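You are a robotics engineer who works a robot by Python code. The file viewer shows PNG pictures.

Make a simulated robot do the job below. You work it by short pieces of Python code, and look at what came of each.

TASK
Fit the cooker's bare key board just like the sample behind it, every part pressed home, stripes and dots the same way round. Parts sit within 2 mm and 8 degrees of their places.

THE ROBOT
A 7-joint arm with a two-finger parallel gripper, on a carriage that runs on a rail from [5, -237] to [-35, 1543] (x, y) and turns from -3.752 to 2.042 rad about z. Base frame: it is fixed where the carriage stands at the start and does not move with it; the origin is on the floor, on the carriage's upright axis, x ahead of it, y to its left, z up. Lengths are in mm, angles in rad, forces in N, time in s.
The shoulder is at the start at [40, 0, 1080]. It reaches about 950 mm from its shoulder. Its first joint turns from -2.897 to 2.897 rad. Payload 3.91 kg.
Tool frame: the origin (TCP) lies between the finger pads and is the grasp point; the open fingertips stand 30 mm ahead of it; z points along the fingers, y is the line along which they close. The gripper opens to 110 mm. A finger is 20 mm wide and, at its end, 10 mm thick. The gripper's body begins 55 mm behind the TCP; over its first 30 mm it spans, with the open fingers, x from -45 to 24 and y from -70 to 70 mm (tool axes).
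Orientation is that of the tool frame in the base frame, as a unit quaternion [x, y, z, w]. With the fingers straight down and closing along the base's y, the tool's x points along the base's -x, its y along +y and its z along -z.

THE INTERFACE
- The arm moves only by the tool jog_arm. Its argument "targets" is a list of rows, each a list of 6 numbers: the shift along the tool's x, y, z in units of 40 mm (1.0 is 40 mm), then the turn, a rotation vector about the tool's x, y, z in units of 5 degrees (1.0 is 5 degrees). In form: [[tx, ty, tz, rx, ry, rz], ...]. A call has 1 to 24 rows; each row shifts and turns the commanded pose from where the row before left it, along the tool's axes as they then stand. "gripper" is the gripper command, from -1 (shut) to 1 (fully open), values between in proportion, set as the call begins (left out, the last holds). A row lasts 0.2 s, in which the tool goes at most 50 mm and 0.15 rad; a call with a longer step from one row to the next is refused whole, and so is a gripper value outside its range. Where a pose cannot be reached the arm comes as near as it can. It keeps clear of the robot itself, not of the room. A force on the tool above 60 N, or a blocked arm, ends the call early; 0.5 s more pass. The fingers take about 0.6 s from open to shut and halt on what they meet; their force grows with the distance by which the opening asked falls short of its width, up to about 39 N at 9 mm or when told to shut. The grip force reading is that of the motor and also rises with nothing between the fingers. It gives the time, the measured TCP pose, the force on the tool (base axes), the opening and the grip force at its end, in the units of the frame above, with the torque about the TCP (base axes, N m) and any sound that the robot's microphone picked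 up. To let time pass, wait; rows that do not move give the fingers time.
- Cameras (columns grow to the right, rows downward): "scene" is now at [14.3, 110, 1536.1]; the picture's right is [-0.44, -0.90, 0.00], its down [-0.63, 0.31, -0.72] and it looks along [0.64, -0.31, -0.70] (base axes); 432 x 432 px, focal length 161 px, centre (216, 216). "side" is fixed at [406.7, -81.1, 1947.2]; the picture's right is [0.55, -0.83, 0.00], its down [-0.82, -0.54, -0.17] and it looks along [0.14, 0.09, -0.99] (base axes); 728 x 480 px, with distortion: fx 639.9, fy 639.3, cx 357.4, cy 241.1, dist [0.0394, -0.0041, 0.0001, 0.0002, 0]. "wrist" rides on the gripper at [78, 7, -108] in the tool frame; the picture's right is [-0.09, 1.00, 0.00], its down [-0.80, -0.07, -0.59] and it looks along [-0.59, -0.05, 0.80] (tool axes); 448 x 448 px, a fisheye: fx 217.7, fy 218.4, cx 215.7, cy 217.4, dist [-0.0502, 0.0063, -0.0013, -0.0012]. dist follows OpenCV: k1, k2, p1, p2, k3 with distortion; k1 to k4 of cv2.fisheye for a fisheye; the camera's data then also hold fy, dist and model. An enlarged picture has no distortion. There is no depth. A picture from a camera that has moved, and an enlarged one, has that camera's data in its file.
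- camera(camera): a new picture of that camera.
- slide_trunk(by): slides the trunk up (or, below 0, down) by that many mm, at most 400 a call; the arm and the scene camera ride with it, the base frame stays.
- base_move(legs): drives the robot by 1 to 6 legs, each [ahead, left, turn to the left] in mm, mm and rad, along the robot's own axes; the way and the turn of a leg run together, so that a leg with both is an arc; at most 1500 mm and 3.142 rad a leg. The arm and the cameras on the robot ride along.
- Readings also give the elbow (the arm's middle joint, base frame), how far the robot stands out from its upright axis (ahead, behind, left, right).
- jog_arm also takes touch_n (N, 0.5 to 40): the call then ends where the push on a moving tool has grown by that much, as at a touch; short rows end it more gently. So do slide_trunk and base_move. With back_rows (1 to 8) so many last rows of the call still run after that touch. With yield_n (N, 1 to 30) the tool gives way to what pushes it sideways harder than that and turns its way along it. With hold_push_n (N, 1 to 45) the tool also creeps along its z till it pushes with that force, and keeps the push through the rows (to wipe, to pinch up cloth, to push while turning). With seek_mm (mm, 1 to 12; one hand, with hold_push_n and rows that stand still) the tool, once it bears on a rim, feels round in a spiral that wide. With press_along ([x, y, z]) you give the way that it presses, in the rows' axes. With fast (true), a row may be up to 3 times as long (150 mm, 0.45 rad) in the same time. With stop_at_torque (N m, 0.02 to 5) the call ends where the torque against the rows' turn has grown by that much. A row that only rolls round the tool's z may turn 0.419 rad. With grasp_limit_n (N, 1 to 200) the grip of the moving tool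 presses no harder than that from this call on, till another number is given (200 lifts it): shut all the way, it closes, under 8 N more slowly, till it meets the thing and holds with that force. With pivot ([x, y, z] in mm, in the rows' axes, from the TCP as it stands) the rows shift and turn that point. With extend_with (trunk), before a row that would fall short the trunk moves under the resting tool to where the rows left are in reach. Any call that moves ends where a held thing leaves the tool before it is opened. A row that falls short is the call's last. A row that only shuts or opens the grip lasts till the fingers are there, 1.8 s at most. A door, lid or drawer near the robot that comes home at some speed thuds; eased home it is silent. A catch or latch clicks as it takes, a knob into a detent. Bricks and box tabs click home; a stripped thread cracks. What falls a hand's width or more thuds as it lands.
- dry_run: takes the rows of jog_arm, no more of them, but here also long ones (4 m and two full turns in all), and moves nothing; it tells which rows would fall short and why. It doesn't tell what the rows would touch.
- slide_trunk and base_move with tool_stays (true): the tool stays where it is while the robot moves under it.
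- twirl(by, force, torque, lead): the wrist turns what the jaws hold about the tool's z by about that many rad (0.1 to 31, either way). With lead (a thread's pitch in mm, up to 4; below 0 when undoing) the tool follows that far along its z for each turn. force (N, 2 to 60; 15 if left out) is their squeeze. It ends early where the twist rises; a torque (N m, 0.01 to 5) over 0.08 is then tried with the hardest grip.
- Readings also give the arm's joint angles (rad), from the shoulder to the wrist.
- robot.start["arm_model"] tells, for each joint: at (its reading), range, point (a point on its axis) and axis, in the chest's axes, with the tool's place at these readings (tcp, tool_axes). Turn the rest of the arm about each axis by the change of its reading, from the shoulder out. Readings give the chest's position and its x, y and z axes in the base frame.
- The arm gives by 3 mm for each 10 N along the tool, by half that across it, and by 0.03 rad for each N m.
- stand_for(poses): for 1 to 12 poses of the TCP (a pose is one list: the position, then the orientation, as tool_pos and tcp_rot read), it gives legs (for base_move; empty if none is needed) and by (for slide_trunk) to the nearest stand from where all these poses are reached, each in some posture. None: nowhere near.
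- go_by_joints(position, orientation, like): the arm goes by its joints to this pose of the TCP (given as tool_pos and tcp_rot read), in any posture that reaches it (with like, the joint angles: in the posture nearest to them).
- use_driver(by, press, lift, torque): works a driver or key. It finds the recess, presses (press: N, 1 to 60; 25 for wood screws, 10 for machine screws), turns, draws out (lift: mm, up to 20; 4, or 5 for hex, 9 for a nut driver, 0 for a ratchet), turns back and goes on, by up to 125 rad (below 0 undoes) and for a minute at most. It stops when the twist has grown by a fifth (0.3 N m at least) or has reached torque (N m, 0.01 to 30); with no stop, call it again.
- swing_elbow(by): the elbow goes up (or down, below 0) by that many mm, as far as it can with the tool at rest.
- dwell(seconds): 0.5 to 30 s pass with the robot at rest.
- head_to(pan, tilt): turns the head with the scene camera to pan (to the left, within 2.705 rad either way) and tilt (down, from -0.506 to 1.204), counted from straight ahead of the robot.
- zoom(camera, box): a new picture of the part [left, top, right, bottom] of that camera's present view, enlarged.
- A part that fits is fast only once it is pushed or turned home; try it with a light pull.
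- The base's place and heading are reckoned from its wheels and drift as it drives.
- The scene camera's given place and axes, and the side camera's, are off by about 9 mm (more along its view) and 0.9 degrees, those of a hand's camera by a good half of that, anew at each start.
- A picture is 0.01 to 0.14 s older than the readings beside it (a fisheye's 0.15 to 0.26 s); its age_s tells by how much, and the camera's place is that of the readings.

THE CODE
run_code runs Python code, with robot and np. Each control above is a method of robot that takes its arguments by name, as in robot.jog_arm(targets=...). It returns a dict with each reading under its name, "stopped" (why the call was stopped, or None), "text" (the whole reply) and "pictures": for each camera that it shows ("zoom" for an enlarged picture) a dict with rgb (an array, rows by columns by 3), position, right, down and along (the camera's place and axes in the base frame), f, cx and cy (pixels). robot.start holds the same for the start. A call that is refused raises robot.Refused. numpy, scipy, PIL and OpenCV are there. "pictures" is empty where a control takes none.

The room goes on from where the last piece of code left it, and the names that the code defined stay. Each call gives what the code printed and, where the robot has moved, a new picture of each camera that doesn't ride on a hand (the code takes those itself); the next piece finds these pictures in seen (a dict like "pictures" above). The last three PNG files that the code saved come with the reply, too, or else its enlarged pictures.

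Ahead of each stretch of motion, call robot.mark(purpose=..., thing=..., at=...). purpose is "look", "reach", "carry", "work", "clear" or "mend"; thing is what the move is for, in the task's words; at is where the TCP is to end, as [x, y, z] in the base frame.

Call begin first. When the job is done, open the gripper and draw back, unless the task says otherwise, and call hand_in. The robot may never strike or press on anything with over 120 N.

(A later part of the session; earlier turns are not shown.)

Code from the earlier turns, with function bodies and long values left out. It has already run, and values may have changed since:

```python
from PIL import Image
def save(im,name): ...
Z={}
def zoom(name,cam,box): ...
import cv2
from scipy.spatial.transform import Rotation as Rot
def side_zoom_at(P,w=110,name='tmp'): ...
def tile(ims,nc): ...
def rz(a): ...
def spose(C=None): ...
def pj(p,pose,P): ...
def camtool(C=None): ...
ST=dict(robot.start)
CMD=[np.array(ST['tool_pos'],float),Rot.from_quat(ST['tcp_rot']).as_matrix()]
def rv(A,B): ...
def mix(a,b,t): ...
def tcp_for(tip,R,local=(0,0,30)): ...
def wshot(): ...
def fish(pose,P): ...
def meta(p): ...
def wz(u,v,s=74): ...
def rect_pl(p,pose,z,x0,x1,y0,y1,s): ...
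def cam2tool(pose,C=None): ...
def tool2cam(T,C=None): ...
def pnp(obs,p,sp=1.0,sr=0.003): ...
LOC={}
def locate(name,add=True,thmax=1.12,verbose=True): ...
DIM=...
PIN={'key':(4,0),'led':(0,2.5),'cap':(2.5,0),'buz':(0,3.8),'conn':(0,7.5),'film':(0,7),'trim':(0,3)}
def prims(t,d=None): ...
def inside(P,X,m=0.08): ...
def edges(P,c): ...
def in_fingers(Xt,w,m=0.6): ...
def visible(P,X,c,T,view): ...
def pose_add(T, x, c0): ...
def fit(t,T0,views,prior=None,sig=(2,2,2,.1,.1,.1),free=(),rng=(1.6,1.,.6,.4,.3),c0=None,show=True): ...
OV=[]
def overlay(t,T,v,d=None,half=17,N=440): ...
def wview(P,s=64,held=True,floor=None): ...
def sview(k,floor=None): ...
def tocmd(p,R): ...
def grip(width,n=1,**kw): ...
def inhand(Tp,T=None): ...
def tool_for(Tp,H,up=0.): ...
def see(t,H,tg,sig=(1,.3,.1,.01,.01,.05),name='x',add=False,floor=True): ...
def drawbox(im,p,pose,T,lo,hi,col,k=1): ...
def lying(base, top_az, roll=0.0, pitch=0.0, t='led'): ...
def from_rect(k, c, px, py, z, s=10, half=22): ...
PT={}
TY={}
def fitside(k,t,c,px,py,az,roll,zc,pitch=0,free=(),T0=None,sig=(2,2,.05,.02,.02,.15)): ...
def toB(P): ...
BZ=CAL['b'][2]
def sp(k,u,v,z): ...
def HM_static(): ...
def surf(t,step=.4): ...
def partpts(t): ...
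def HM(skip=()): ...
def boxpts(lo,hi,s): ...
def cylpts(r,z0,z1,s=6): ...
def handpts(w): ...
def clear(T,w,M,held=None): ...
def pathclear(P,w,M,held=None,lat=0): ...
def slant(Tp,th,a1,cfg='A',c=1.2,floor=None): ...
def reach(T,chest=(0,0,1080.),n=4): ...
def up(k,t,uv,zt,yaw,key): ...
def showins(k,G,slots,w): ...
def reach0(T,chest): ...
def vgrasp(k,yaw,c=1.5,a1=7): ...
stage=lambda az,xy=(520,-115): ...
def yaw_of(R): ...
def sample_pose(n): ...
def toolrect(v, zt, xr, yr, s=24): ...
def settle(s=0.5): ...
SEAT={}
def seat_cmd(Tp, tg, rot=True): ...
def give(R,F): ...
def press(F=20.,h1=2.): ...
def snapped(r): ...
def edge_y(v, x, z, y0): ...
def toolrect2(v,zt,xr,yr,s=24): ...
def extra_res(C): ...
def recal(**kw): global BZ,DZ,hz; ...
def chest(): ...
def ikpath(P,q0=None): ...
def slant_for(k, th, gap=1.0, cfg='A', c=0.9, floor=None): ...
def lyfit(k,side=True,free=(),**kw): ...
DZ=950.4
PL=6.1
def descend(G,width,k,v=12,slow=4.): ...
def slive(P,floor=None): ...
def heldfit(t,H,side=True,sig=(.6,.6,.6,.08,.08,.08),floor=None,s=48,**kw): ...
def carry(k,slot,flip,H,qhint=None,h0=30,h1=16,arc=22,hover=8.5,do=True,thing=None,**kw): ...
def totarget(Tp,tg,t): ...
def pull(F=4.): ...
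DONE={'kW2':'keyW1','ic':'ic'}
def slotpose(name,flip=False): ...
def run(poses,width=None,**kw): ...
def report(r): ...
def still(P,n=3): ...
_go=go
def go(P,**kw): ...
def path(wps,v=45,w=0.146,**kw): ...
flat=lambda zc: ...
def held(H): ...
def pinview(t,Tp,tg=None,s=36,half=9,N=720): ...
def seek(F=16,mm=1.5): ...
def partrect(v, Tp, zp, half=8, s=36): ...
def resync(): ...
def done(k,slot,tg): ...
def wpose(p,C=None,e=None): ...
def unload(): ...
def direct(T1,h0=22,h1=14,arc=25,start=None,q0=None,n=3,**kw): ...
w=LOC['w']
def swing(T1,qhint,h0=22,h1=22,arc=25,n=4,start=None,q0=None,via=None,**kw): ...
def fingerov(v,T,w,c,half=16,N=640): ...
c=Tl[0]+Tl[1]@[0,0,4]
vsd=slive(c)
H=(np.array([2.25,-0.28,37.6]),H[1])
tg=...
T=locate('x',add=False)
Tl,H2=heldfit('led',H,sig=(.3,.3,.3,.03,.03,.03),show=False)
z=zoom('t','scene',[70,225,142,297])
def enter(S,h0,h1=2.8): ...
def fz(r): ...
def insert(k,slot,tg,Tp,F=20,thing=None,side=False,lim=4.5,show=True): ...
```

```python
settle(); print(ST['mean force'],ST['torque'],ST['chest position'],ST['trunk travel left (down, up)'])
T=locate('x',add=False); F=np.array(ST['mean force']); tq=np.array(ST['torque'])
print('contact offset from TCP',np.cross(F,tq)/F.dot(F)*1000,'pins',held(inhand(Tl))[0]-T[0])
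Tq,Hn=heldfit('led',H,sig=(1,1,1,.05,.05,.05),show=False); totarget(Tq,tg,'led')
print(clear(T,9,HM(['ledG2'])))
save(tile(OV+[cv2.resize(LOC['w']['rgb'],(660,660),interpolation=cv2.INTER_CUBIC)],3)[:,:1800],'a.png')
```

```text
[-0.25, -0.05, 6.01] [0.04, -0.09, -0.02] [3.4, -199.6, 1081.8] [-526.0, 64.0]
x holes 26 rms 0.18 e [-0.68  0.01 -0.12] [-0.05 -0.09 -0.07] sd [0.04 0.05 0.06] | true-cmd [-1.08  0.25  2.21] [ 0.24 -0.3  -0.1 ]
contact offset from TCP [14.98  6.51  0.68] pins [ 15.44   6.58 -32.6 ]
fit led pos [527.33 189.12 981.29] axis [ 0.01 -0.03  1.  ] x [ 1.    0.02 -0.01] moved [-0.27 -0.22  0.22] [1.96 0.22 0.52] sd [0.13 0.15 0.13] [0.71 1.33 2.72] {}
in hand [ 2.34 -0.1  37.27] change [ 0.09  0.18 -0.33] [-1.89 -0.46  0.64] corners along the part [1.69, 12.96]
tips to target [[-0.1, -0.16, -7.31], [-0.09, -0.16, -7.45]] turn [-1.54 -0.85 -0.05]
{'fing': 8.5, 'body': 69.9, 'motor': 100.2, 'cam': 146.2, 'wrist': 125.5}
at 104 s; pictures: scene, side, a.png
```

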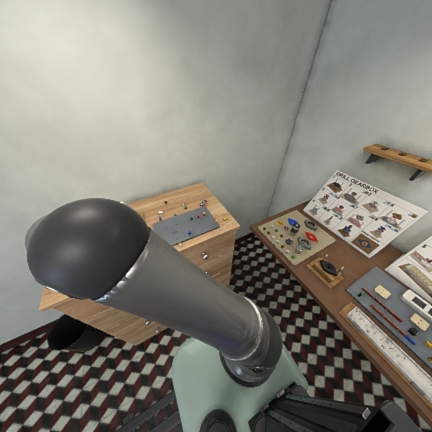

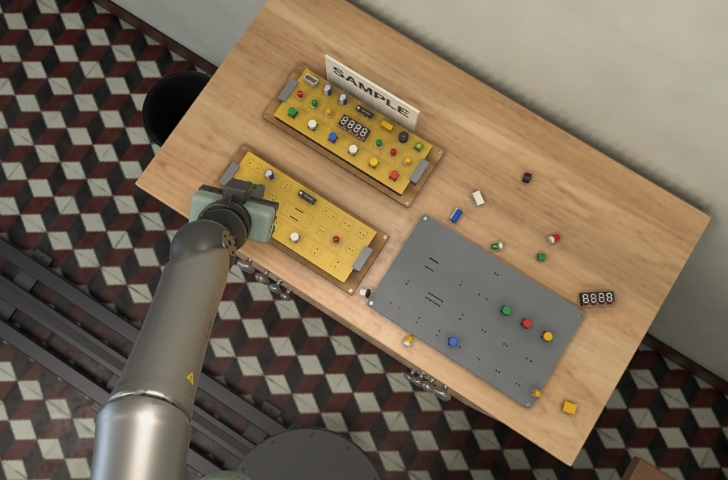

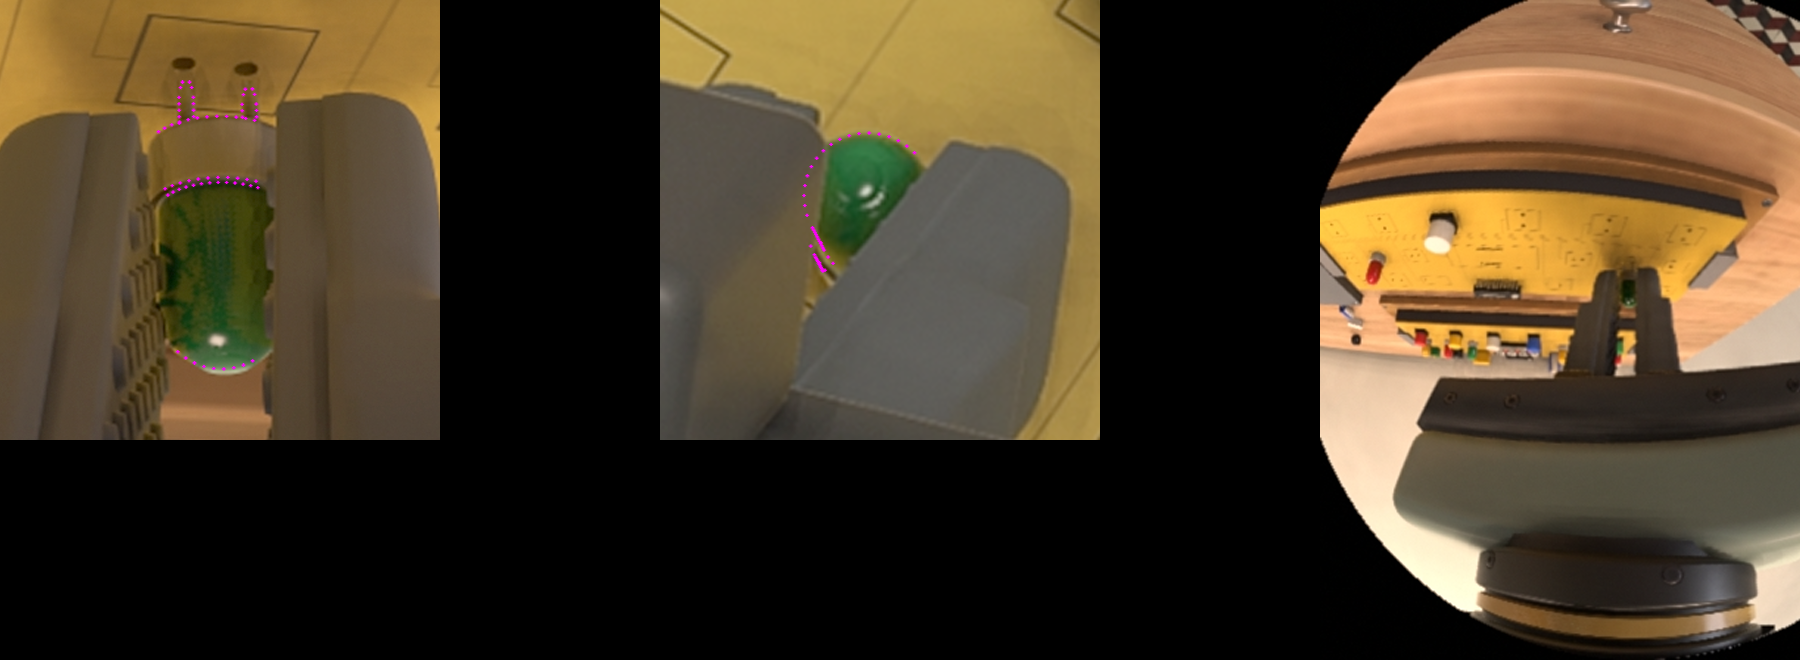

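```python
def go(P,**kw):
    P=list(P); n=min(3,(-len(P))%24); r=_go(P+[P[-1]]*n,**kw)
    if not r['stopped'] and n<3: r=run([P[-1]]*(3-n))
    return r
H=((np.array(H[0])+Hn[0])/2,mix((0,H[1]),(0,Hn[1]),.5)[1]); Tq=held(H); d=tg[0]-Tq[0]; print(d)
c=CMD[0].copy()
robot.mark(purpose='mend',thing='set the green LED over its holes',at=list(map(float,SEAT['S'][0])))
run([(c+[0,0,3.0],CMD[1]),(c+[d[0],d[1],3.2],CMD[1])]+[(c+[d[0],d[1],3.2],CMD[1])]*3)
T=locate('x',add=False); Tl,H2=heldfit('led',H,sig=(.3,.3,.3,.02,.02,.02),show=False); totarget(Tl,tg,'led'); totarget(held(H),tg,'led')
save(np.hstack([pinview('led',Tl,tg,s=30,half=7,N=440),OV[1]]),'a.png')
```

```text
[-0.34  0.05 -7.26]
t 105.1 d_cmd [ 0.1  0.3 -1.4] F [2.5, 0.0, -0.4] w 8.4 q [-1.04  0.5  -0.36  1.85 -0.18  0.28  0.58]  mean force: [2.06, -0.39, 0.5]
x holes 26 rms 0.12 e [ 0.11  1.18 -0.89] [-0.06 -0.01 -0.07] sd [0.03 0.05 0.05] | true-cmd [-0.77  0.33 -0.86] [ 0.05 -0.12 -0.15]
fit led pos [527.29 189.18 981.26] axis [ 0.02 -0.01  1.  ] x [ 1.    0.02 -0.02] moved [-0.04  0.02  0.03] [0.42 0.22 0.08] sd [0.11 0.14 0.11] [0.62 0.88 1.13] {}
in hand [ 2.31 -0.08 37.39] change [ 0.01  0.11 -0.05] [-0.44  0.07  0.2 ] corners along the part [1.72, 13.07]
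tips to target [[-0.02, -0.13, -7.32], [-0.03, -0.13, -7.39]] turn [-0.8  -1.14  0.18]
tips to target [[-0.11, 0.0, -7.3], [-0.13, 0.0, -7.33]] turn [-0.37 -0.91  0.27]
at 105 s; pictures: scene, side, a.png
```

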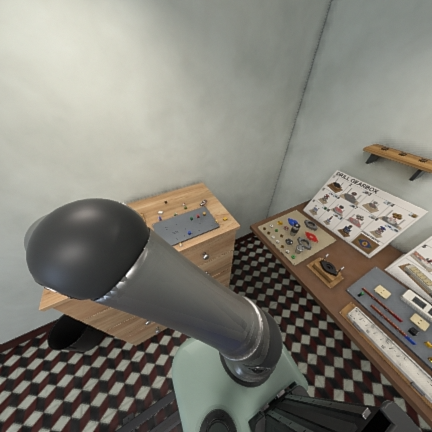

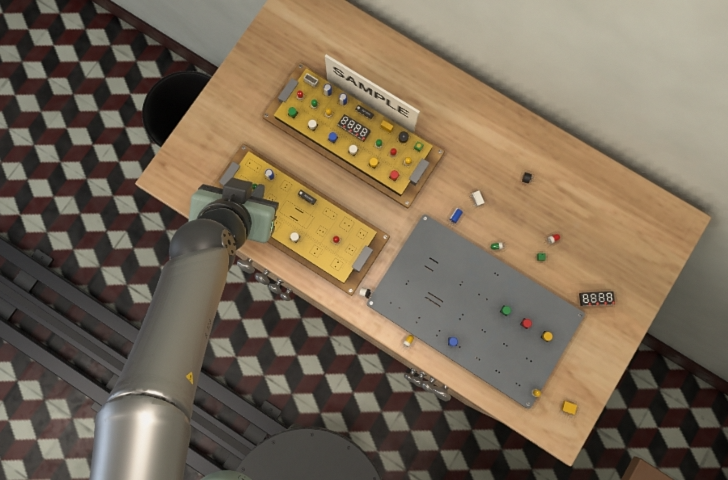

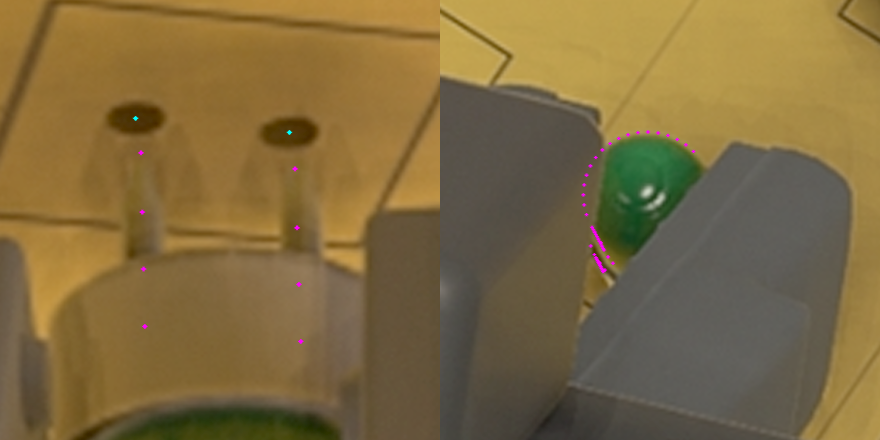

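```python
def about(T,pt,rotvec):
    Rr=Rot.from_rotvec(np.radians(rotvec)).as_matrix(); return pt+Rr@(T[0]-pt),Rr@T[1]
def wiggle(tg,h,yaws=(0,2.5,5,-2.5,-5),drop=3.):
    S=SEAT['S']; off=S[0]-tocmd(*S)[0]; f0=None
    for a in yaws:
        Sa=about(S,tg[0]-off,[0,0,a]); Tn=(Sa[0]+[0,0,h],Sa[1]); n=1+int(np.degrees(np.linalg.norm(rv(CMD[1],Tn[1])))/3)
        r=run([mix(tuple(CMD),Tn,(i+1)/n) for i in range(n)]+[Tn]*2); print('  yaw',a,'torque',r['torque'])
        if fz(r)<drop: SEAT['S']=Sa; return a
    return None
SEAT['S']=(CMD[0]+[0.35,-0.06,-7.3],CMD[1]); LOC['cmd']=(LOC['T'][0]+[0.8,-0.3,0.8],LOC['T'][1])
a=wiggle(tg,4.2); print(a)
T=locate('x',add=False); totarget(held(H),tg,'led'); save(pinview('led',held(H),tg,s=30,half=7,N=440),'a.png')
```

```text
t 105.8 d_cmd [-0.3  0.3  1.7] F [-0.6, -0.9, 6.1] w 8.4 q [-1.04  0.5  -0.36  1.85 -0.18  0.27  0.58]  mean force: [0.51, -0.65, 6.83]
  yaw 0 torque [-0.01, -0.13, -0.04]
t 106.5 d_cmd [-0.4  0.5  1.6] F [0.1, -0.5, 5.7] w 8.4 q [-1.    0.49 -0.32  1.86 -0.18  0.26  0.53]  mean force: [-0.16, -0.54, 5.95]
  yaw 2.5 torque [0.01, -0.07, -0.09]
t 107.2 d_cmd [-0.5 -0.3  2.8] F [0.1, -1.0, 5.5] w 8.4 q [-0.94  0.48 -0.26  1.86 -0.17  0.24  0.47]  mean force: [0.37, -1.04, 5.87]
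  yaw 5 torque [0.01, -0.11, -0.12]
t 108.3 d_cmd [0.5 0.6 1.8] F [0.8, -0.4, 4.2] w 8.4 q [-1.1   0.52 -0.42  1.84 -0.18  0.29  0.64]  mean force: [0.77, -0.78, 4.57]
  yaw -2.5 torque [0.0, -0.08, -0.03]
t 109.1 d_cmd [-1.2  1.1  1.2] F [0.3, -0.7, 3.8] w 8.4 q [-1.14  0.52 -0.46  1.83 -0.18  0.3   0.69]  mean force: [0.62, -0.86, 3.93]
  yaw -5 torque [0.07, -0.07, -0.08]
None
x holes 27 rms 0.10 e [-0.62  0.64  0.26] [-0.2   0.22 -0.1 ] sd [0.03 0.05 0.06] | true-cmd [-1.06  0.51  2.09] [-0.13 -0.21 -0.01]
tips to target [[-0.0, -0.01, -7.17], [-0.45, 0.0, -7.19]] turn [-0.24 -0.8   5.14]
at 109 s; pictures: scene, side, a.png
```

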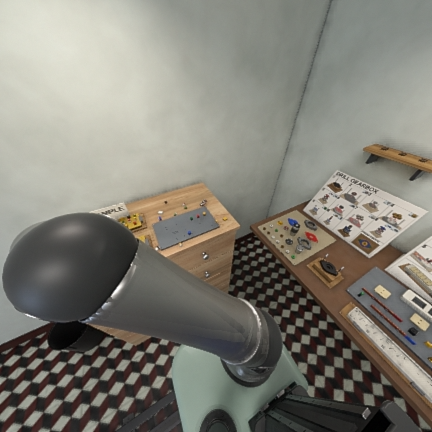

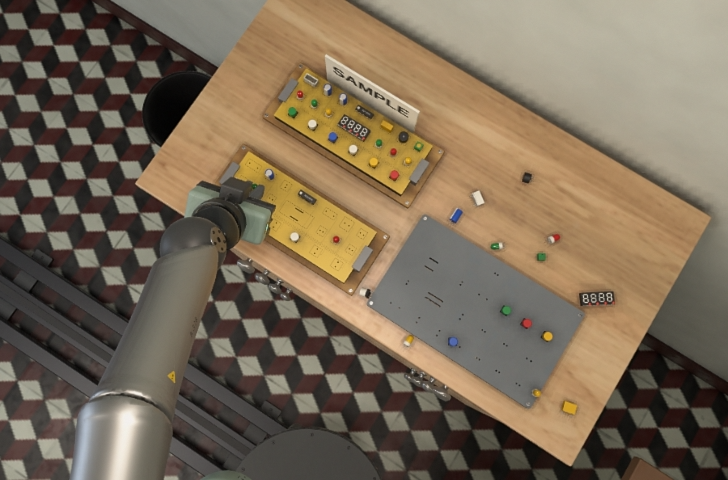

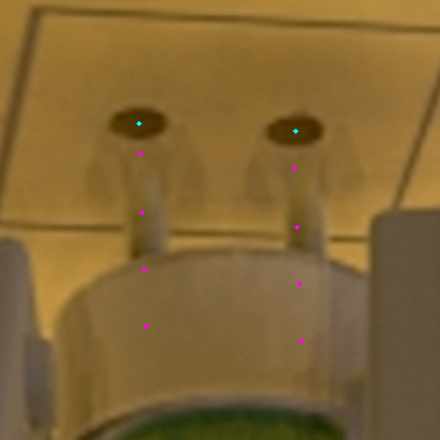

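```python
ims=[]
for k in('keyW1','ledR2','cap2','ic'):
    T0=slotpose([s for s,v in DONE.items() if v==k][0]); p=side_zoom_at(T0[0]+[0,0,6])
    Tq=fit(TY[k],T0,[dict(p=p,pose=spose(),floor=BZ)],sig=(1,1,.1,.02,.02,.05),show=False); ims.append(OV[0])
v=wview(tg[0]+[0,0,2],24); imgs=np.mean([wview(tg[0]+[0,0,2],24)['p']['rgb'].astype(float) for i in range(4)],0)
lo,hi=np.percentile(imgs,[1,99.5]); big=cv2.resize(np.clip((imgs-lo)/(hi-lo)*255,0,255),(880,880),interpolation=cv2.INTER_CUBIC).clip(0,255)
save(np.hstack([tile(ims,2),big]),'a.png')
```

```text
fit key pos [498.08  95.4  973.91] axis [ 0. -0.  1.] x [ 1. -0. -0.] moved [-0.08 -0.09 -0.  ] [ 0.19  0.19 -1.32] sd [0.05 0.06 0.1 ] [0.49 0.46 1.  ] {}
fit led pos [530.93  41.19 973.91] axis [ 0.01 -0.    1.  ] x [ 1.    0.02 -0.01] moved [ 0.61 -0.01  0.  ] [0.24 0.37 0.  ] sd [0.09 0.08 0.1 ] [0.68 0.75 2.86] {}
fit cap pos [557.36 183.59 973.91] axis [-0.01 -0.02  1.  ] x [1.   0.02 0.01] moved [ 0.01 -0.36 -0.  ] [ 0.9  -0.45  0.  ] sd [0.07 0.07 0.1 ] [0.39 0.42 2.86] {}
fit ic pos [560.97 115.97 973.91] axis [-0.01 -0.    1.  ] x [1.   0.02 0.01] moved [ 0.24  0.13 -0.  ] [ 0.01 -0.34 -0.12] sd [0.07 0.07 0.1 ] [0.81 0.95 0.34] {}
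at 109 s; pictures: a.png
```

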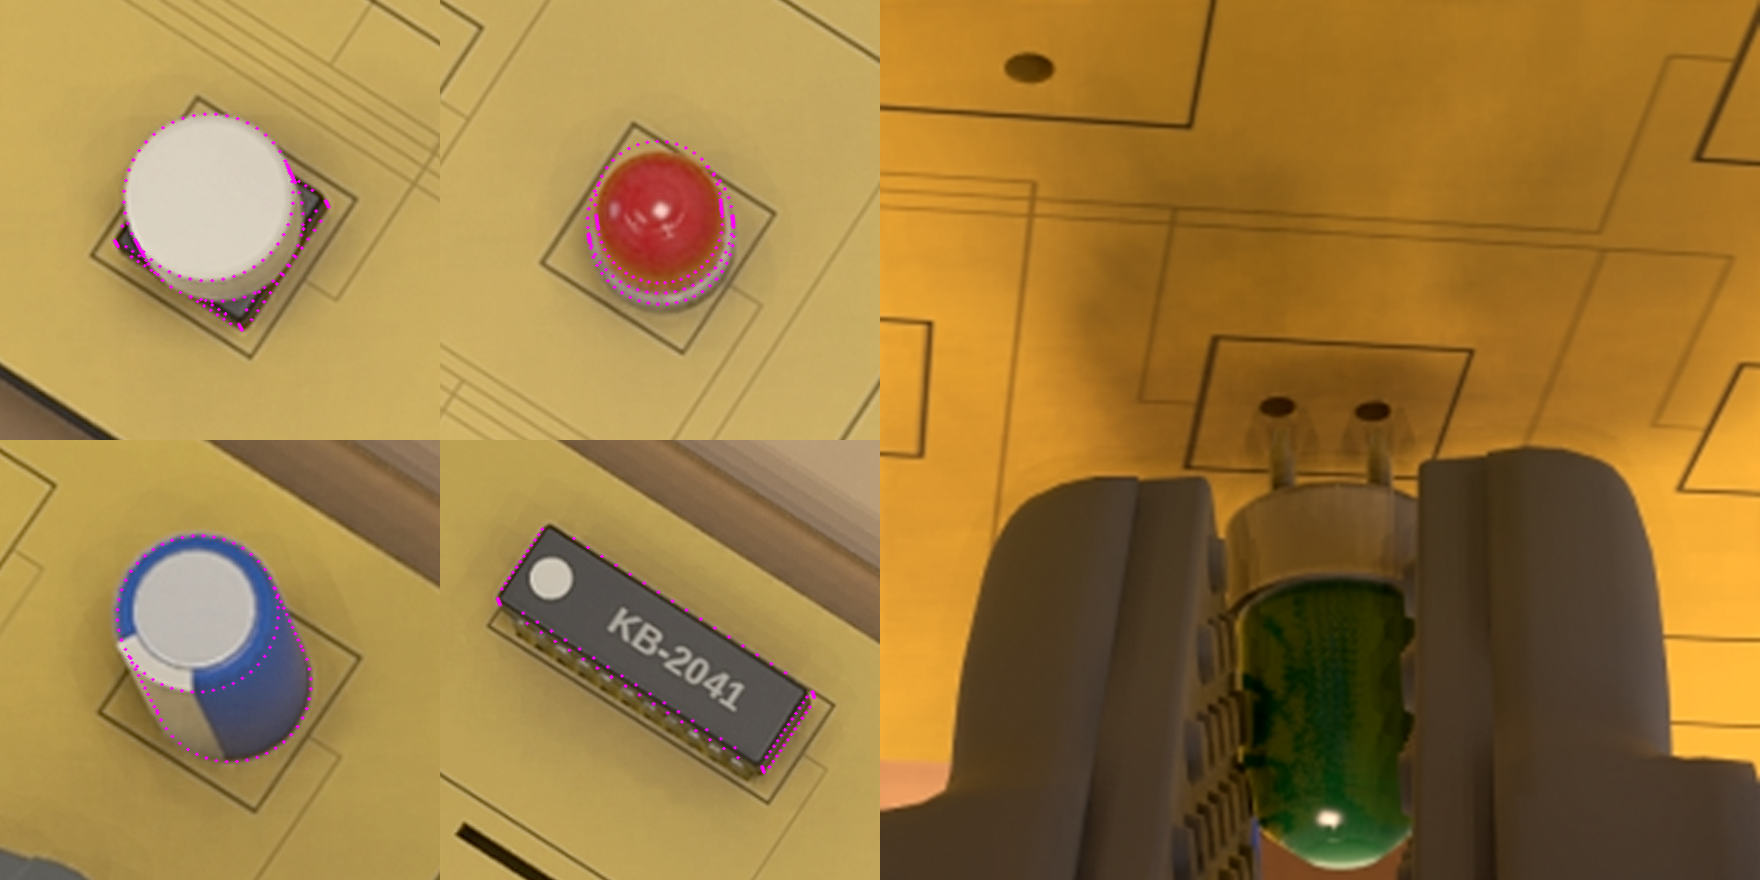

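```python
im=Image.open('543_zoom.png'); print(im.info)
p=vsd['p']; Tg=vsd['tool']; Tp0=(Tg[0]+Tg[1]@H[0],Tg[1]@H[1]); print(Tp0[1])
def crop2(p,pose,c,half,N):
    cc=pj(p,pose,c)[0]; k=N/(2*half*p['f']/np.linalg.norm(c-pose[0]))
    A=np.array([[k,0,N/2-k*(cc[0]-.5)-.5],[0,k,N/2-k*(cc[1]-.5)-.5]]); im=cv2.warpAffine(p['rgb'],A,(N,N),flags=cv2.INTER_CUBIC)
    return im,lambda P:(pj(p,pose,P)-cc)*k+N/2
im1,f1=crop2(p,vsd['pose'],Tp0[0]+Tp0[1]@[0,0,-3],6,600)
im0,f0=crop2(Z['n_ledG2'],spose(),Tp0[0]+Tp0[1]@[0,0,-3],6,600)
w=np.array(im.convert('RGB'))[135:205,193:263]; im2=cv2.resize(w,(600,600),interpolation=cv2.INTER_CUBIC)
for a in(-30,-20,-10,0,10):
    R=Tp0[1]@rz(np.radians(a)); t=f1(np.array([Tp0[0]+R@[0,s*2.5,-PL] for s in(-1,1)])); print(a,t[1]-t[0],end=' ')
    o,Rc=camtool(); q=(np.array([H[0]+H[1]@rz(np.radians(a))@[0,s*2.5,-PL] for s in(-1,1)])-o)@Rc; n=q[:,:2]/q[:,2:]; print('wrist slope %.3f'%((n[1]-n[0])[1]/(n[1]-n[0])[0]))
save(np.hstack([im0,im1,im2]),'a.png')
```

```text
Traceback (most recent call last):
  File "code76", line 2, in <module>
    im=Image.open('543_zoom.png'); print(im.info)
FileNotFoundError: [Errno 2] No such file or directory: '543_zoom.png'
at 109 s; pictures: none, as the robot has not moved
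```

```python
import glob,os; print(os.getcwd(),len(glob.glob('*.png')),glob.glob('/workdir/**/543_zoom.png',recursive=True))
p=vsd['p']; Tg=vsd['tool']; Tp0=(Tg[0]+Tg[1]@H[0],Tg[1]@H[1]); print(Tp0[1])
def crop2(p,pose,c,half,N):
    cc=pj(p,pose,c)[0]; k=N/(2*half*p['f']/np.linalg.norm(c-pose[0]))
    A=np.array([[k,0,N/2-k*(cc[0]-.5)-.5],[0,k,N/2-k*(cc[1]-.5)-.5]]); im=cv2.warpAffine(p['rgb'],A,(N,N),flags=cv2.INTER_CUBIC)
    return im,lambda P:(pj(p,pose,P)-cc)*k+N/2
im1,f1=crop2(p,vsd['pose'],Tp0[0]+Tp0[1]@[0,0,-3],6,600)
im0,f0=crop2(Z['n_ledG2'],spose(),Tp0[0]+Tp0[1]@[0,0,-3],6,600)
Tq=held(H); v=wview(Tq[0],60); v['p']=dict(v['p'],rgb=np.mean([wview(Tq[0],60)['p']['rgb'].astype(np.float32) for i in range(5)],0))
im2,f2=crop2(v['p'],v['pose'],Tq[0]+Tq[1]@[0,0,-4],6,600); b=im2[...,2]/im2[...,1]; g=im2[...,1]/im2[...,0]
im2=np.stack([np.clip((x-np.percentile(x,2))/(np.percentile(x,90)-np.percentile(x,2))*255,0,255) for x in(im2.mean(2),g,b)],-1)
for a in(-30,-20,-10,0,10):
    R=Tp0[1]@rz(np.radians(a)); t=f1(np.array([Tp0[0]+R@[0,s*2.5,-PL] for s in(-1,1)])); print(a,'side',t[1]-t[0],end=' ')
    t=f2(np.array([Tq[0]+Tq[1]@rz(np.radians(a))@[0,s*2.5,-PL] for s in(-1,1)])); print('wrist',t[1]-t[0])
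save(np.hstack([im0,im1,im2]),'a.png')
```

```text
/workdir/runs/start0 7 ['/workdir/runs/start0/pics/543_zoom.png']
[[ 0.08 -0.   -1.  ]
 [ 0.33 -0.94  0.03]
 [-0.94 -0.33 -0.08]]
-30 side [81.94 91.74] wrist [182.39  82.89]
-20 side [120.95 113.19] wrist [209.88  65.07]
-10 side [156.28 131.2 ] wrist [230.99  45.28]
0 side [186.87 145.23] wrist [245.09  24.12]
10 side [211.78 154.84] wrist [251.74   2.22]
at 109 s; pictures: a.png
```

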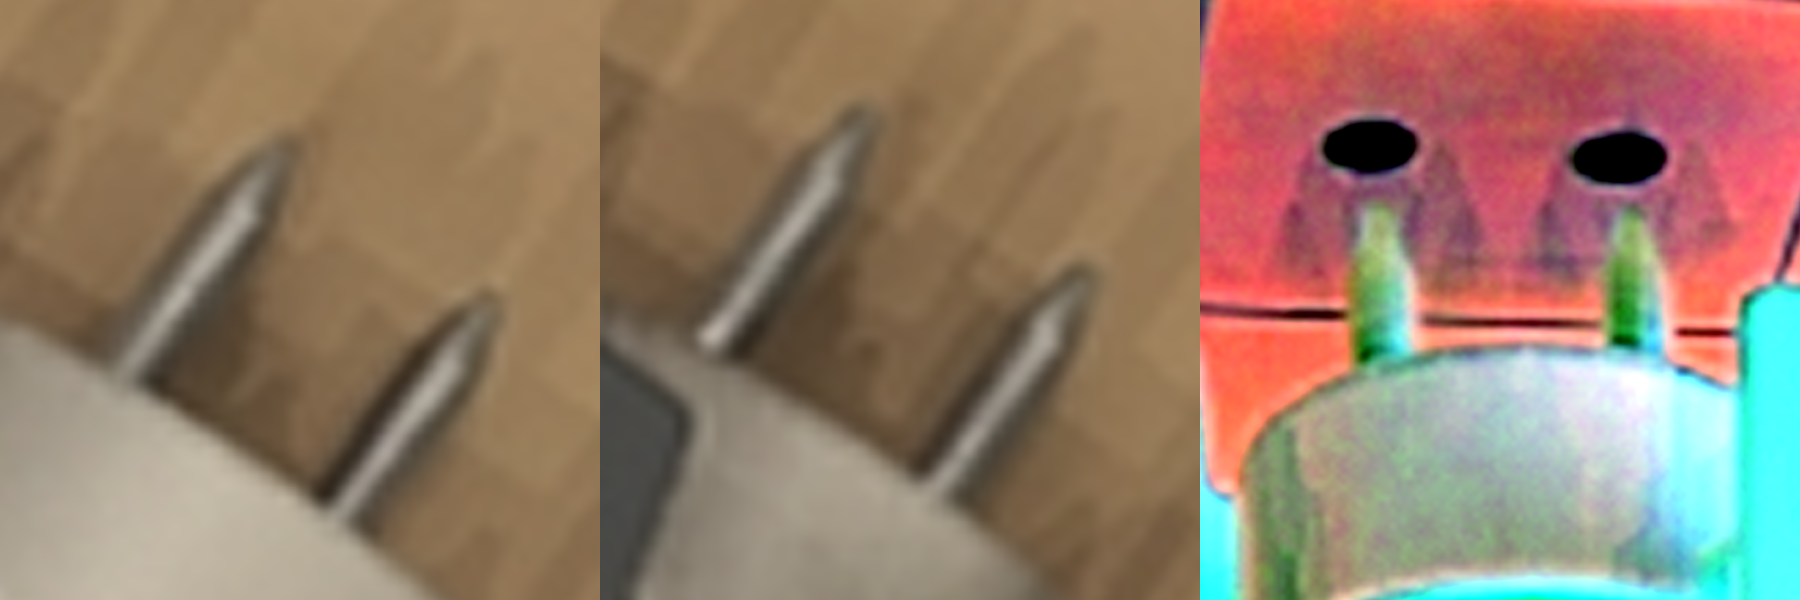

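```python
H=(H[0],H[1]@rz(np.radians(11.5)))
S=SEAT['S']; off=S[0]-tocmd(*S)[0]
LOC['cmd']=(LOC['T'][0]+[0.8,-0.3,0.8],LOC['T'][1]); Tq=held(H); Tq=(Tq[0]+[0,0.12,0],Tq[1])
S=seat_cmd(Tq,tg); SEAT['S']=S; print(S[0]+[0,0,4.2]-CMD[0])
a=(S[0]+[0,0,6.3],S[1])
r=run([mix(tuple(CMD),a,t) for t in(.35,.7,1)]+[(S[0]+[0,0,z],S[1]) for z in(5.3,4.2,3.0,3.0,3.0)]); print(r['torque'])
ok=False
if fz(r)<4.5:
    r=press(20); ok=snapped(r)
    if ok: pull(); done('ledG2','lG1',tg)
T=locate('x',add=False); totarget(held(H),tg,'led'); save(pinview('led',held(H),tg,s=30,half=9,N=440),'a.png')
```

```text
[-1.45  2.37 -0.31]
t 110.8 d_cmd [1.1 0.4 0. ] F [1.1, 0.8, 2.7] w 8.4 q [-1.25  0.57 -0.57  1.81 -0.18  0.35  0.83]  mean force: [0.49, 0.08, 2.55]
[0.02, -0.08, 0.03]
t 111.9 d_cmd [-1.6 -0.4  5.1] F [-2.0, -2.6, 12.0] w 8.4 q [-1.25  0.59 -0.58  1.81 -0.18  0.33  0.83]  heard: snap
t 112.8 d_cmd [ 0.7  0.  -1.6] F [-0.8, -0.2, -5.3] w 8.4 q [-1.24  0.58 -0.56  1.81 -0.18  0.35  0.82]  mean force: [1.4, 0.18, -2.82]
x holes 26 rms 0.16 e [-0.01  1.14 -1.02] [-0.11 -0.18 -0.11] sd [0.03 0.04 0.06] | true-cmd [-0.14  0.42 -2.3 ] [-0.21  0.03  0.05]
tips to target [[-0.32, 0.18, 0.21], [-0.31, 0.18, 0.23]] turn [ 0.21 -0.03 -0.05]
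at 113 s; pictures: scene, side, a.png
```

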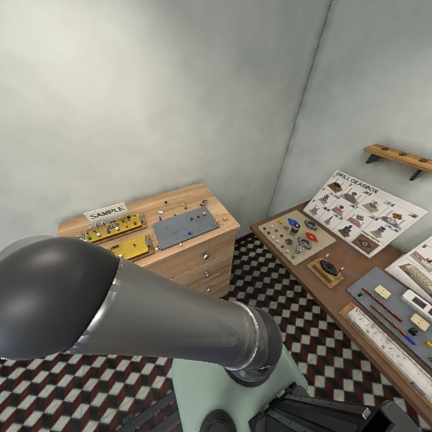

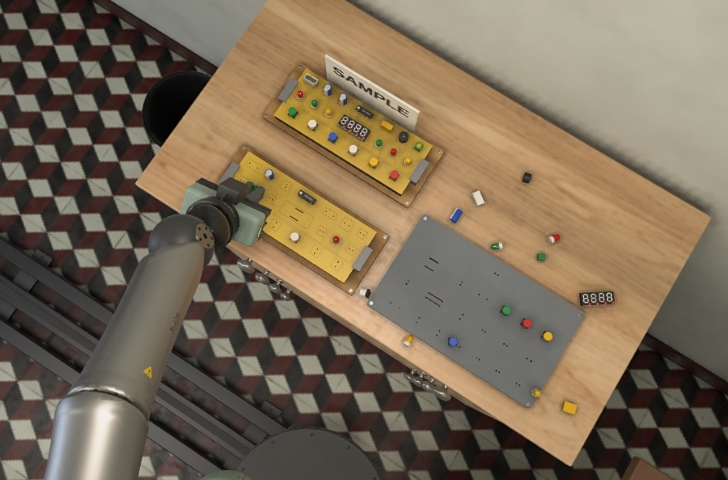

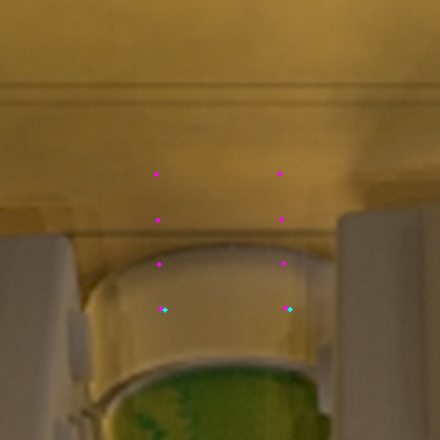

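```python
_prims=prims
def prims(t,d=None): return [(q[0],q[1],q[2],0.62,q[4],q[5]) if q[0]=='pin' else q for q in _prims(t,d)]
def rollfit(t,Tp,views,span=28,zr=(-7.2,-3.2)):
    A=np.arange(-span,span+.1,.5); tot=np.zeros(len(A)); out=[]
    for v in views:
        im=cv2.GaussianBlur(np.log(v['p']['rgb'].astype(np.float32)+25),(0,0),.6); d=v['pose'][0]-Tp[0]; e=np.cross(Tp[1][:,2],d); e/=np.linalg.norm(e)
        zz,ll=np.meshgrid(np.arange(zr[0],zr[1],.08),np.arange(-.95,.96,.08)); sc=[]
        for a in A:
            R=Tp[1]@rz(np.radians(a)); pa=[]
            for s in(-1,1):
                X=Tp[0]+R@[s*PIN[t][0],s*PIN[t][1],0]+zz[...,None]*R[:,2]+ll[...,None]*e; uv=pj(v['p'],v['pose'],X.reshape(-1,3)).reshape(*zz.shape,2).astype(np.float32)-.5
                x=cv2.remap(im,uv[...,0],uv[...,1],cv2.INTER_CUBIC); g=np.concatenate([np.diff(x,axis=0)[:,1:],np.diff(x,axis=1)[1:]*1.5],-1); pa.append(g.ravel())
            sc.append(pa[0]@pa[1]/np.sqrt((pa[0]@pa[0])*(pa[1]@pa[1])))
        sc=np.array(sc); tot+=sc; ok=A[sc>sc.max()-.02]; out.append('best %.1f (%.1f..%.1f) ncc %.2f'%(A[sc.argmax()],ok.min(),ok.max(),sc.max()))
    print('roll',out,'joint',A[tot.argmax()]); return A[tot.argmax()]
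rollfit('led',Tp0,[vsd])
print(rollfit('led',(Tp0[0]+[0,-.7,-.5],Tp0[1]),[sview('n_ledG2')]))
def unload(): LOC['cmd']=(CMD[0]+(LOC['T'][0]-CMD[0])*0,CMD[1]); LOC['T']=(CMD[0]+[-.3,0.2,-.6],CMD[1])
unload()
PT['film'][0][2]=DZ+4.; G=slant_for('film',53,gap=1.2,c=1.); pre=tocmd(G[0]+[0,0,22],G[1]); print(clear(G,28,HM(['film'])),reach0(G,chest()))
P=[tuple(CMD)]+direct(pre,h0=32,h1=12,arc=25); print(pathclear(P,18,HM(['ledG2']))); print(ikpath(P)[0][::4])
```

```text
roll ['best 13.0 (12.5..14.0) ncc 0.87'] joint 13.0
roll ['best 7.5 (7.0..8.0) ncc 0.88'] joint 7.5
7.5
a1 13.2
{'fing': 1.0, 'body': 30.2, 'motor': 13.6, 'cam': 135.6, 'wrist': 48.4} (array([ 0.21,  1.01, -0.  ,  1.1 , -0.39,  1.88, -0.42]), np.float64(2.7139235063257245e-13))
direct 17 err 0.0 max step [0.14 0.09 0.08 0.1  0.09 0.13 0.18] end [-0.02  1.02 -0.47  1.09 -0.12  1.86 -0.65]
{'fing': (3.4, 0.0), 'body': (47.8, 17.3), 'motor': (36.2, 17.7), 'cam': (148.6, 0.0), 'wrist': (71.0, 17.7)}
[[-1.25  0.58 -0.57  1.81 -0.18  0.35  0.83]
 [-0.96  0.4  -0.41  1.81 -0.02  0.62  0.45]
 [-0.56  0.43 -0.38  1.7   0.15  1.13 -0.07]
 [-0.25  0.69 -0.43  1.42  0.05  1.59 -0.41]
 [-0.02  1.01 -0.47  1.1  -0.12  1.87 -0.65]]
at 113 s; pictures: none, as the robot has not moved
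```

```python
robot.mark(purpose='reach',thing='yellow film capacitor',at=list(map(float,G[0])))
go(P,width=27,skip=['ledG2'])
T=locate('x',add=False)
boxflat=lambda zc,s=0.3:(lambda T:[T[1][2,2]/0.004,T[1][2,1]/0.004,(T[0][2]-zc)/s])
Tf=lyfit('film',prior=boxflat(DZ+4),free=('a','b','h'))
```

```text
rows 21 clear {'fing': (3.4, 0.0), 'body': (47.8, 17.3), 'motor': (36.2, 17.7), 'cam': (148.6, 0.0), 'wrist': (71.0, 17.7)}
t 117.8 d_cmd [ 0.9 -0.9  0.8] F [-0.2, 0.1, -1.0] w 26.6 q [-0.    1.02 -0.44  1.08 -0.14  1.87 -0.64]  mean force: [-0.2, -0.26, -0.47]
x holes 13 rms 0.06 e [-0.75 -0.24 -0.1 ] [0.1  0.06 0.04] sd [0.26 0.11 0.15] | true-cmd [ 0.46 -1.17  1.32] [-0.27  0.18  0.11]
fit film pos [ 510.8  -391.29  954.41] axis [0.97 0.26 0.  ] x [ 0. -0. -1.] moved [-0.07  0.3  -0.02] [-0.06  0.18  0.29] sd [0.05 0.05 0.14] [0.22 0.22 0.23] {'a': 3.68, 'b': 9.37, 'h': 14.78}
at 118 s; pictures: scene, side, fit.png
```

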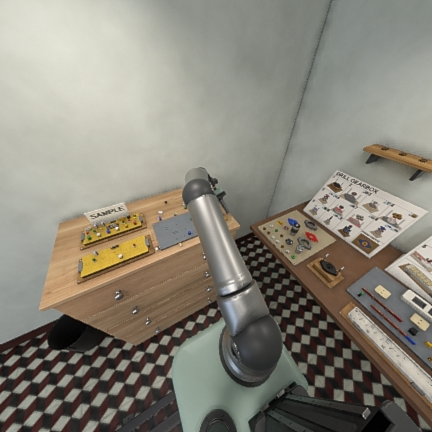

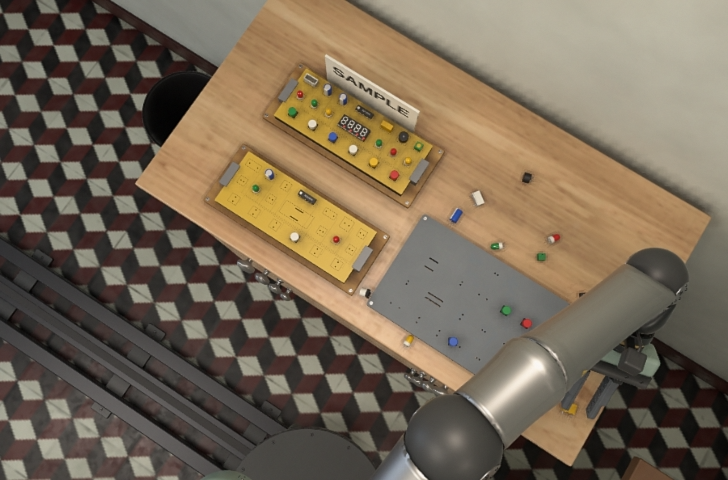

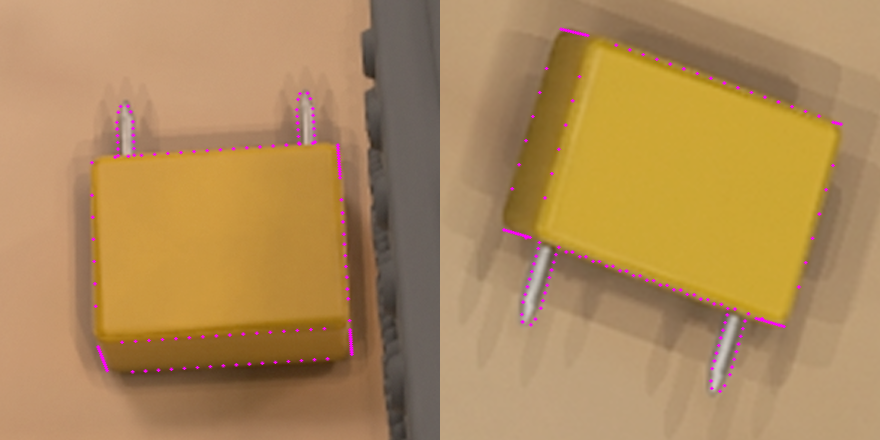

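```python
DIM['film'].update(a=3.75,b=9.37,h=14.78); PT['film']=Tf
def descend(G,width,k,v=12,slow=4.):
    g=tocmd(*G); P=path([(g[0]+[0,0,9],g[1]),(g[0]+[0,0,slow],g[1])],v=v,blend=6,v1=4)
    P+=[(g[0]+[0,0,z],g[1]) for z in(slow/2,.6,0)]
    print('clear at grasp',clear(G,width,HM([k])))
    r=run(P,width=width,touch_n=4.)
    if r['stopped']:
        CMD[:]=[np.array([g[0][0],g[0][1],CMD[0][2]]),g[1]]; settle(); T=locate('x',add=False)
        print('stopped',T[0]-G[0],clear(T,width,HM([k])))
    return r
def pick(k,G,width,floor=None,side=True,prior=None,roll=False):
    r=descend(G,width,k)
    if r['stopped']: return None
    grip(0); T=locate('x',add=False); print('vs plan',T[0]-G[0]); H=inhand(PT[k]); H=(H[0]*[1,0,1],H[1])
    Tq,H=heldfit(TY[k],H,side=side,prior=prior); return H
G=slant_for('film',53,gap=1.3,c=1.2)
H=pick('film',G,27,prior=lambda T:[T[1][2,2]/0.02,T[1][2,1]/0.005,(T[0][2]-DZ-4)/.25])
```

```text
a1 13.3
clear at grasp {'fing': 1.2, 'body': 22.2, 'motor': 13.8, 'cam': 135.8, 'wrist': 48.6}
t 119.5 d_cmd [ 0.8 -0.2 -0.8] F [0.1, -0.2, 0.9] w 26.6 q [-0.    1.05 -0.43  1.1  -0.13  1.83 -0.62]  
t 120.0 d_cmd [ 0.8 -0.2 -0.8] F [0.3, -0.1, 0.2] w 17.7 q [-0.    1.05 -0.43  1.1  -0.13  1.83 -0.62]  mean force: [0.33, -0.2, 0.0]
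x holes 11 rms 0.09 e [-0.65  0.36 -0.24] [0.04 0.09 0.09] sd [0.24 0.13 0.15] | true-cmd [ 0.38 -0.05  0.09] [-0.11  0.05 -0.06]
vs plan [-0.09  1.13 -1.24]
fit film pos [ 509.71 -390.17  954.48] axis [0.97 0.23 0.01] x [ 0.01  0.   -1.  ] moved [-0.74 -0.25  0.15] [ 0.15 -0.59 -1.27] sd [0.04 0.09 0.13] [0.3  0.52 0.38] {}
in hand [ 2.01  0.11 38.94] change [0.53 0.11 0.57] [-1.01 -0.61  0.77] corners along the part [2.43, 14.34]
at 120 s; pictures: scene, side, fit.png
```

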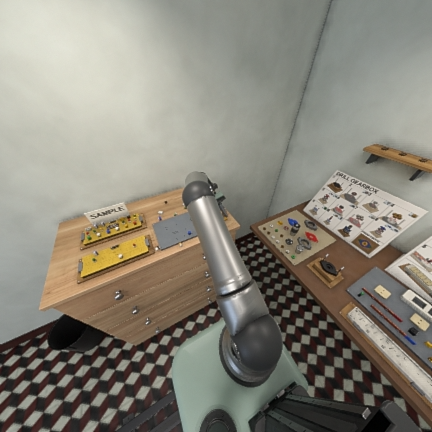

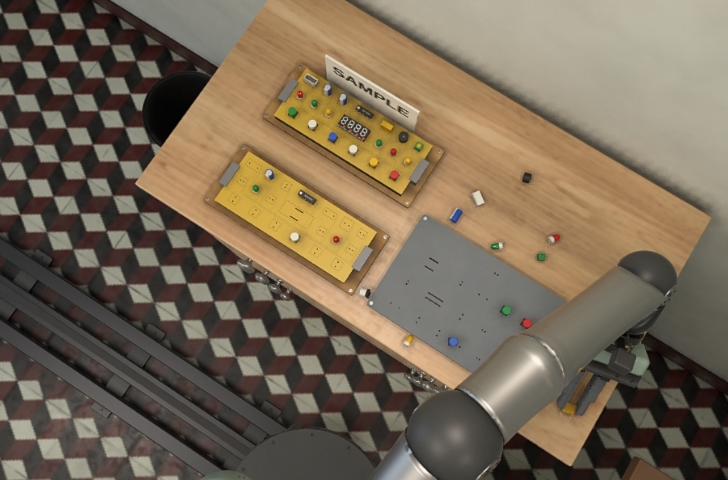

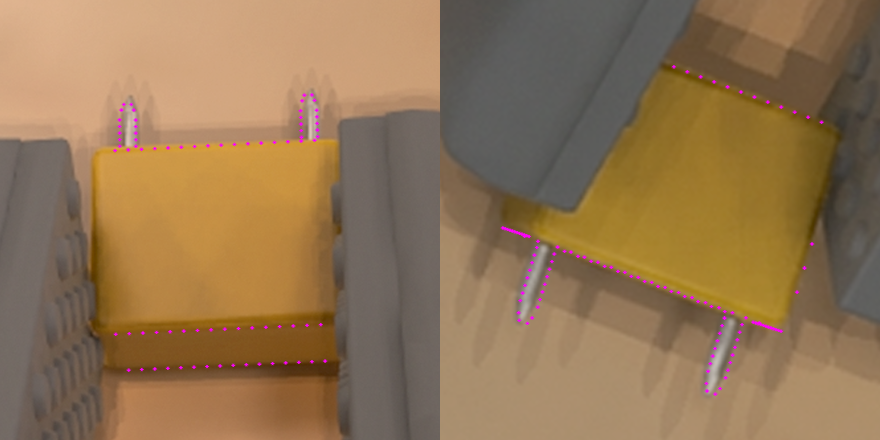

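```python
def steady(): LOC['cmd']=(LOC['T'][0]-[0.,0.,-.1],LOC['T'][1])
def carry(k,slot,flip,H,qhint=None,h0=30,h1=22,arc=22,hover=9.,do=True,thing=None,**kw):
    tg=slotpose(slot,flip); I=tool_for(tg,H); hov=tool_for(tg,H,hover); hov=(hov[0]+[.4,-.1,.3],hov[1])
    P=direct(hov,h0=h0,h1=h1,arc=arc,v1=2,acc=9,**kw) if qhint is None else swing(hov,qhint,h0=h0,h1=h1,arc=arc,v1=2,acc=9,**kw)
    print('seat clear',clear(I,ST['gripper_width']+8,HM([k])))
    if not do: print(pathclear(P,ST['gripper_width'],HM([k]),(TY[k],H))); print(ikpath(P)[0][::4]); return tg
    robot.mark(purpose='carry',thing=thing or k,at=list(map(float,I[0])))
    go(P,skip=[k],held=(TY[k],H)); settle(); return tg
def hoverlook(k,H,tg,side=True,sig=(.3,.3,.3,.015,.015,.015)):
    locate('x',add=False); Tq,H2=heldfit(TY[k],H,side=side,sig=sig,show=False); totarget(Tq,tg,TY[k])
    save(tile(OV+([pinview(TY[k],Tq,tg,s=40,half=10,N=440)] if TY[k] in PIN else []),3),'a.png'); return Tq,H2
tg=carry('film','film',0,H,thing='yellow film capacitor',h0=34,arc=25)
Tq,H2=hoverlook('film',H,tg)
```

```text
direct 16 err 0.0 max step [0.17 0.1  0.11 0.1  0.09 0.17 0.19] end [-1.2   0.51 -0.71  1.97 -0.21  0.25  0.81]
seat clear {'fing': 1.5, 'body': 55.3, 'motor': 81.8, 'cam': 123.9, 'wrist': 110.7}
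rows 19 clear {'fing': (3.3, 0.0), 'body': (22.4, 0.0), 'motor': (16.5, 0.0), 'cam': (133.2, 15.7), 'wrist': (51.3, 0.0), 'part': (3.7, 0.0)}
t 123.9 d_cmd [-0.7  0.3  0.1] F [0.1, -0.5, -0.2] w 17.7 q [-1.18  0.5  -0.68  1.97 -0.23  0.25  0.82]  mean force: [0.16, -0.03, -0.21]
x holes 35 rms 0.20 e [-0.31  1.63 -0.96] [-0.03  0.1   0.04] sd [0.03 0.02 0.04] | true-cmd [-1.27  0.2  -0.67] [-0.07  0.23  0.2 ]
fit film pos [558.45  73.08 982.47] axis [-0.   -0.01  1.  ] x [1.   0.03 0.  ] moved [-0.28  0.05  0.02] [ 0.53 -0.29  0.11] sd [0.08 0.07 0.06] [0.34 0.51 0.55] {}
in hand [ 2.19  0.24 38.78] change [ 0.18  0.13 -0.16] [-0.48 -0.31  0.23] corners along the part [2.47, 14.29]
tips to target [[1.2, -0.31, -8.5], [1.28, -0.31, -8.62]] turn [-0.46  0.06 -0.31]
at 124 s; pictures: scene, side, a.png
```

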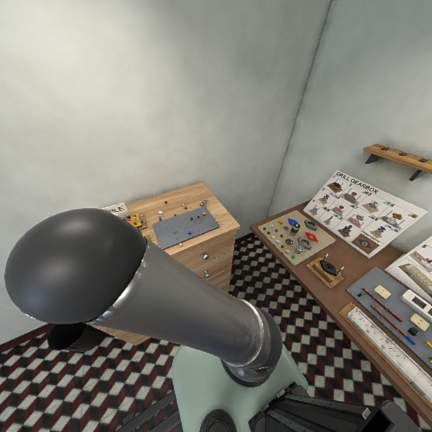

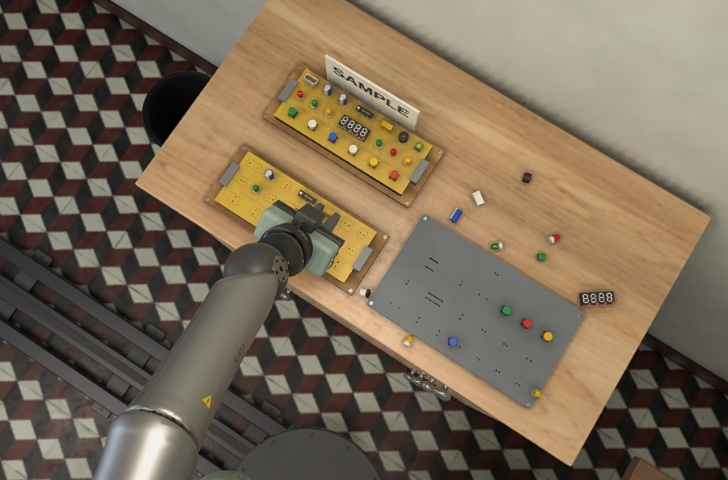

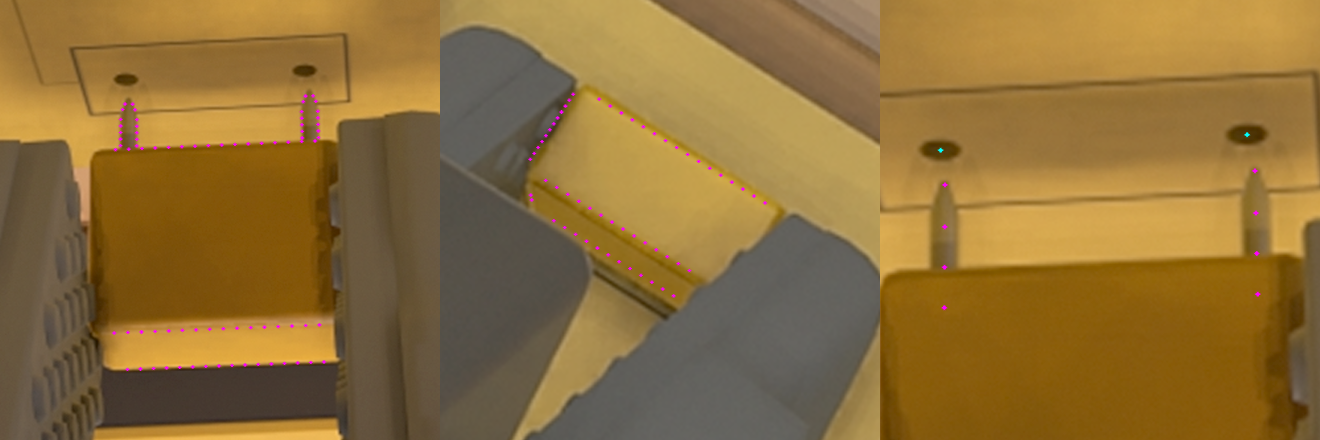

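```python
def enter(S,h0,h1=2.8):
    SEAT['S']=S; big=np.linalg.norm((S[0]-CMD[0])[:2])>.6
    zs=np.r_[[max(h0-.2,8.2)] if big else [],7.8,6.8,5.6,4.2,h1,h1,h1]
    return run([(S[0]+[0,0,z],S[1]) for z in zs])
ok=insert('film','film',tg,(Tq[0]+[0.1,0,0],Tq[1]),thing='film capacitor')
```

```text
t 126.1 d_cmd [-0.4 -0.4  0.7] F [2.2, -0.8, 4.4] w 17.7 q [-1.21  0.52 -0.71  1.97 -0.24  0.24  0.84]  mean force: [1.51, -0.71, 3.96]
t 127.2 d_cmd [-1.2  1.2  4.9] F [-6.1, -1.1, 12.0] w 17.7 q [-1.2   0.53 -0.7   1.97 -0.23  0.23  0.84]  heard: snap
t 128.1 d_cmd [ 0.9  1.2 -1.8] F [0.1, 1.0, -2.9] w 17.7 q [-1.19  0.52 -0.69  1.97 -0.23  0.24  0.83]  mean force: [0.28, 0.75, -1.41]
x holes 31 rms 0.13 e [-0.85  0.56  0.76] [-0.08 -0.02 -0.04] sd [0.02 0.02 0.04] | true-cmd [-0.8   0.42 -1.94] [-0.23  0.05  0.22]
tips to target [[-0.27, -0.12, -0.1], [-0.26, -0.12, -0.06]] turn [ 0.17  0.18 -0.02]
at 128 s; pictures: scene, side, a.png
```

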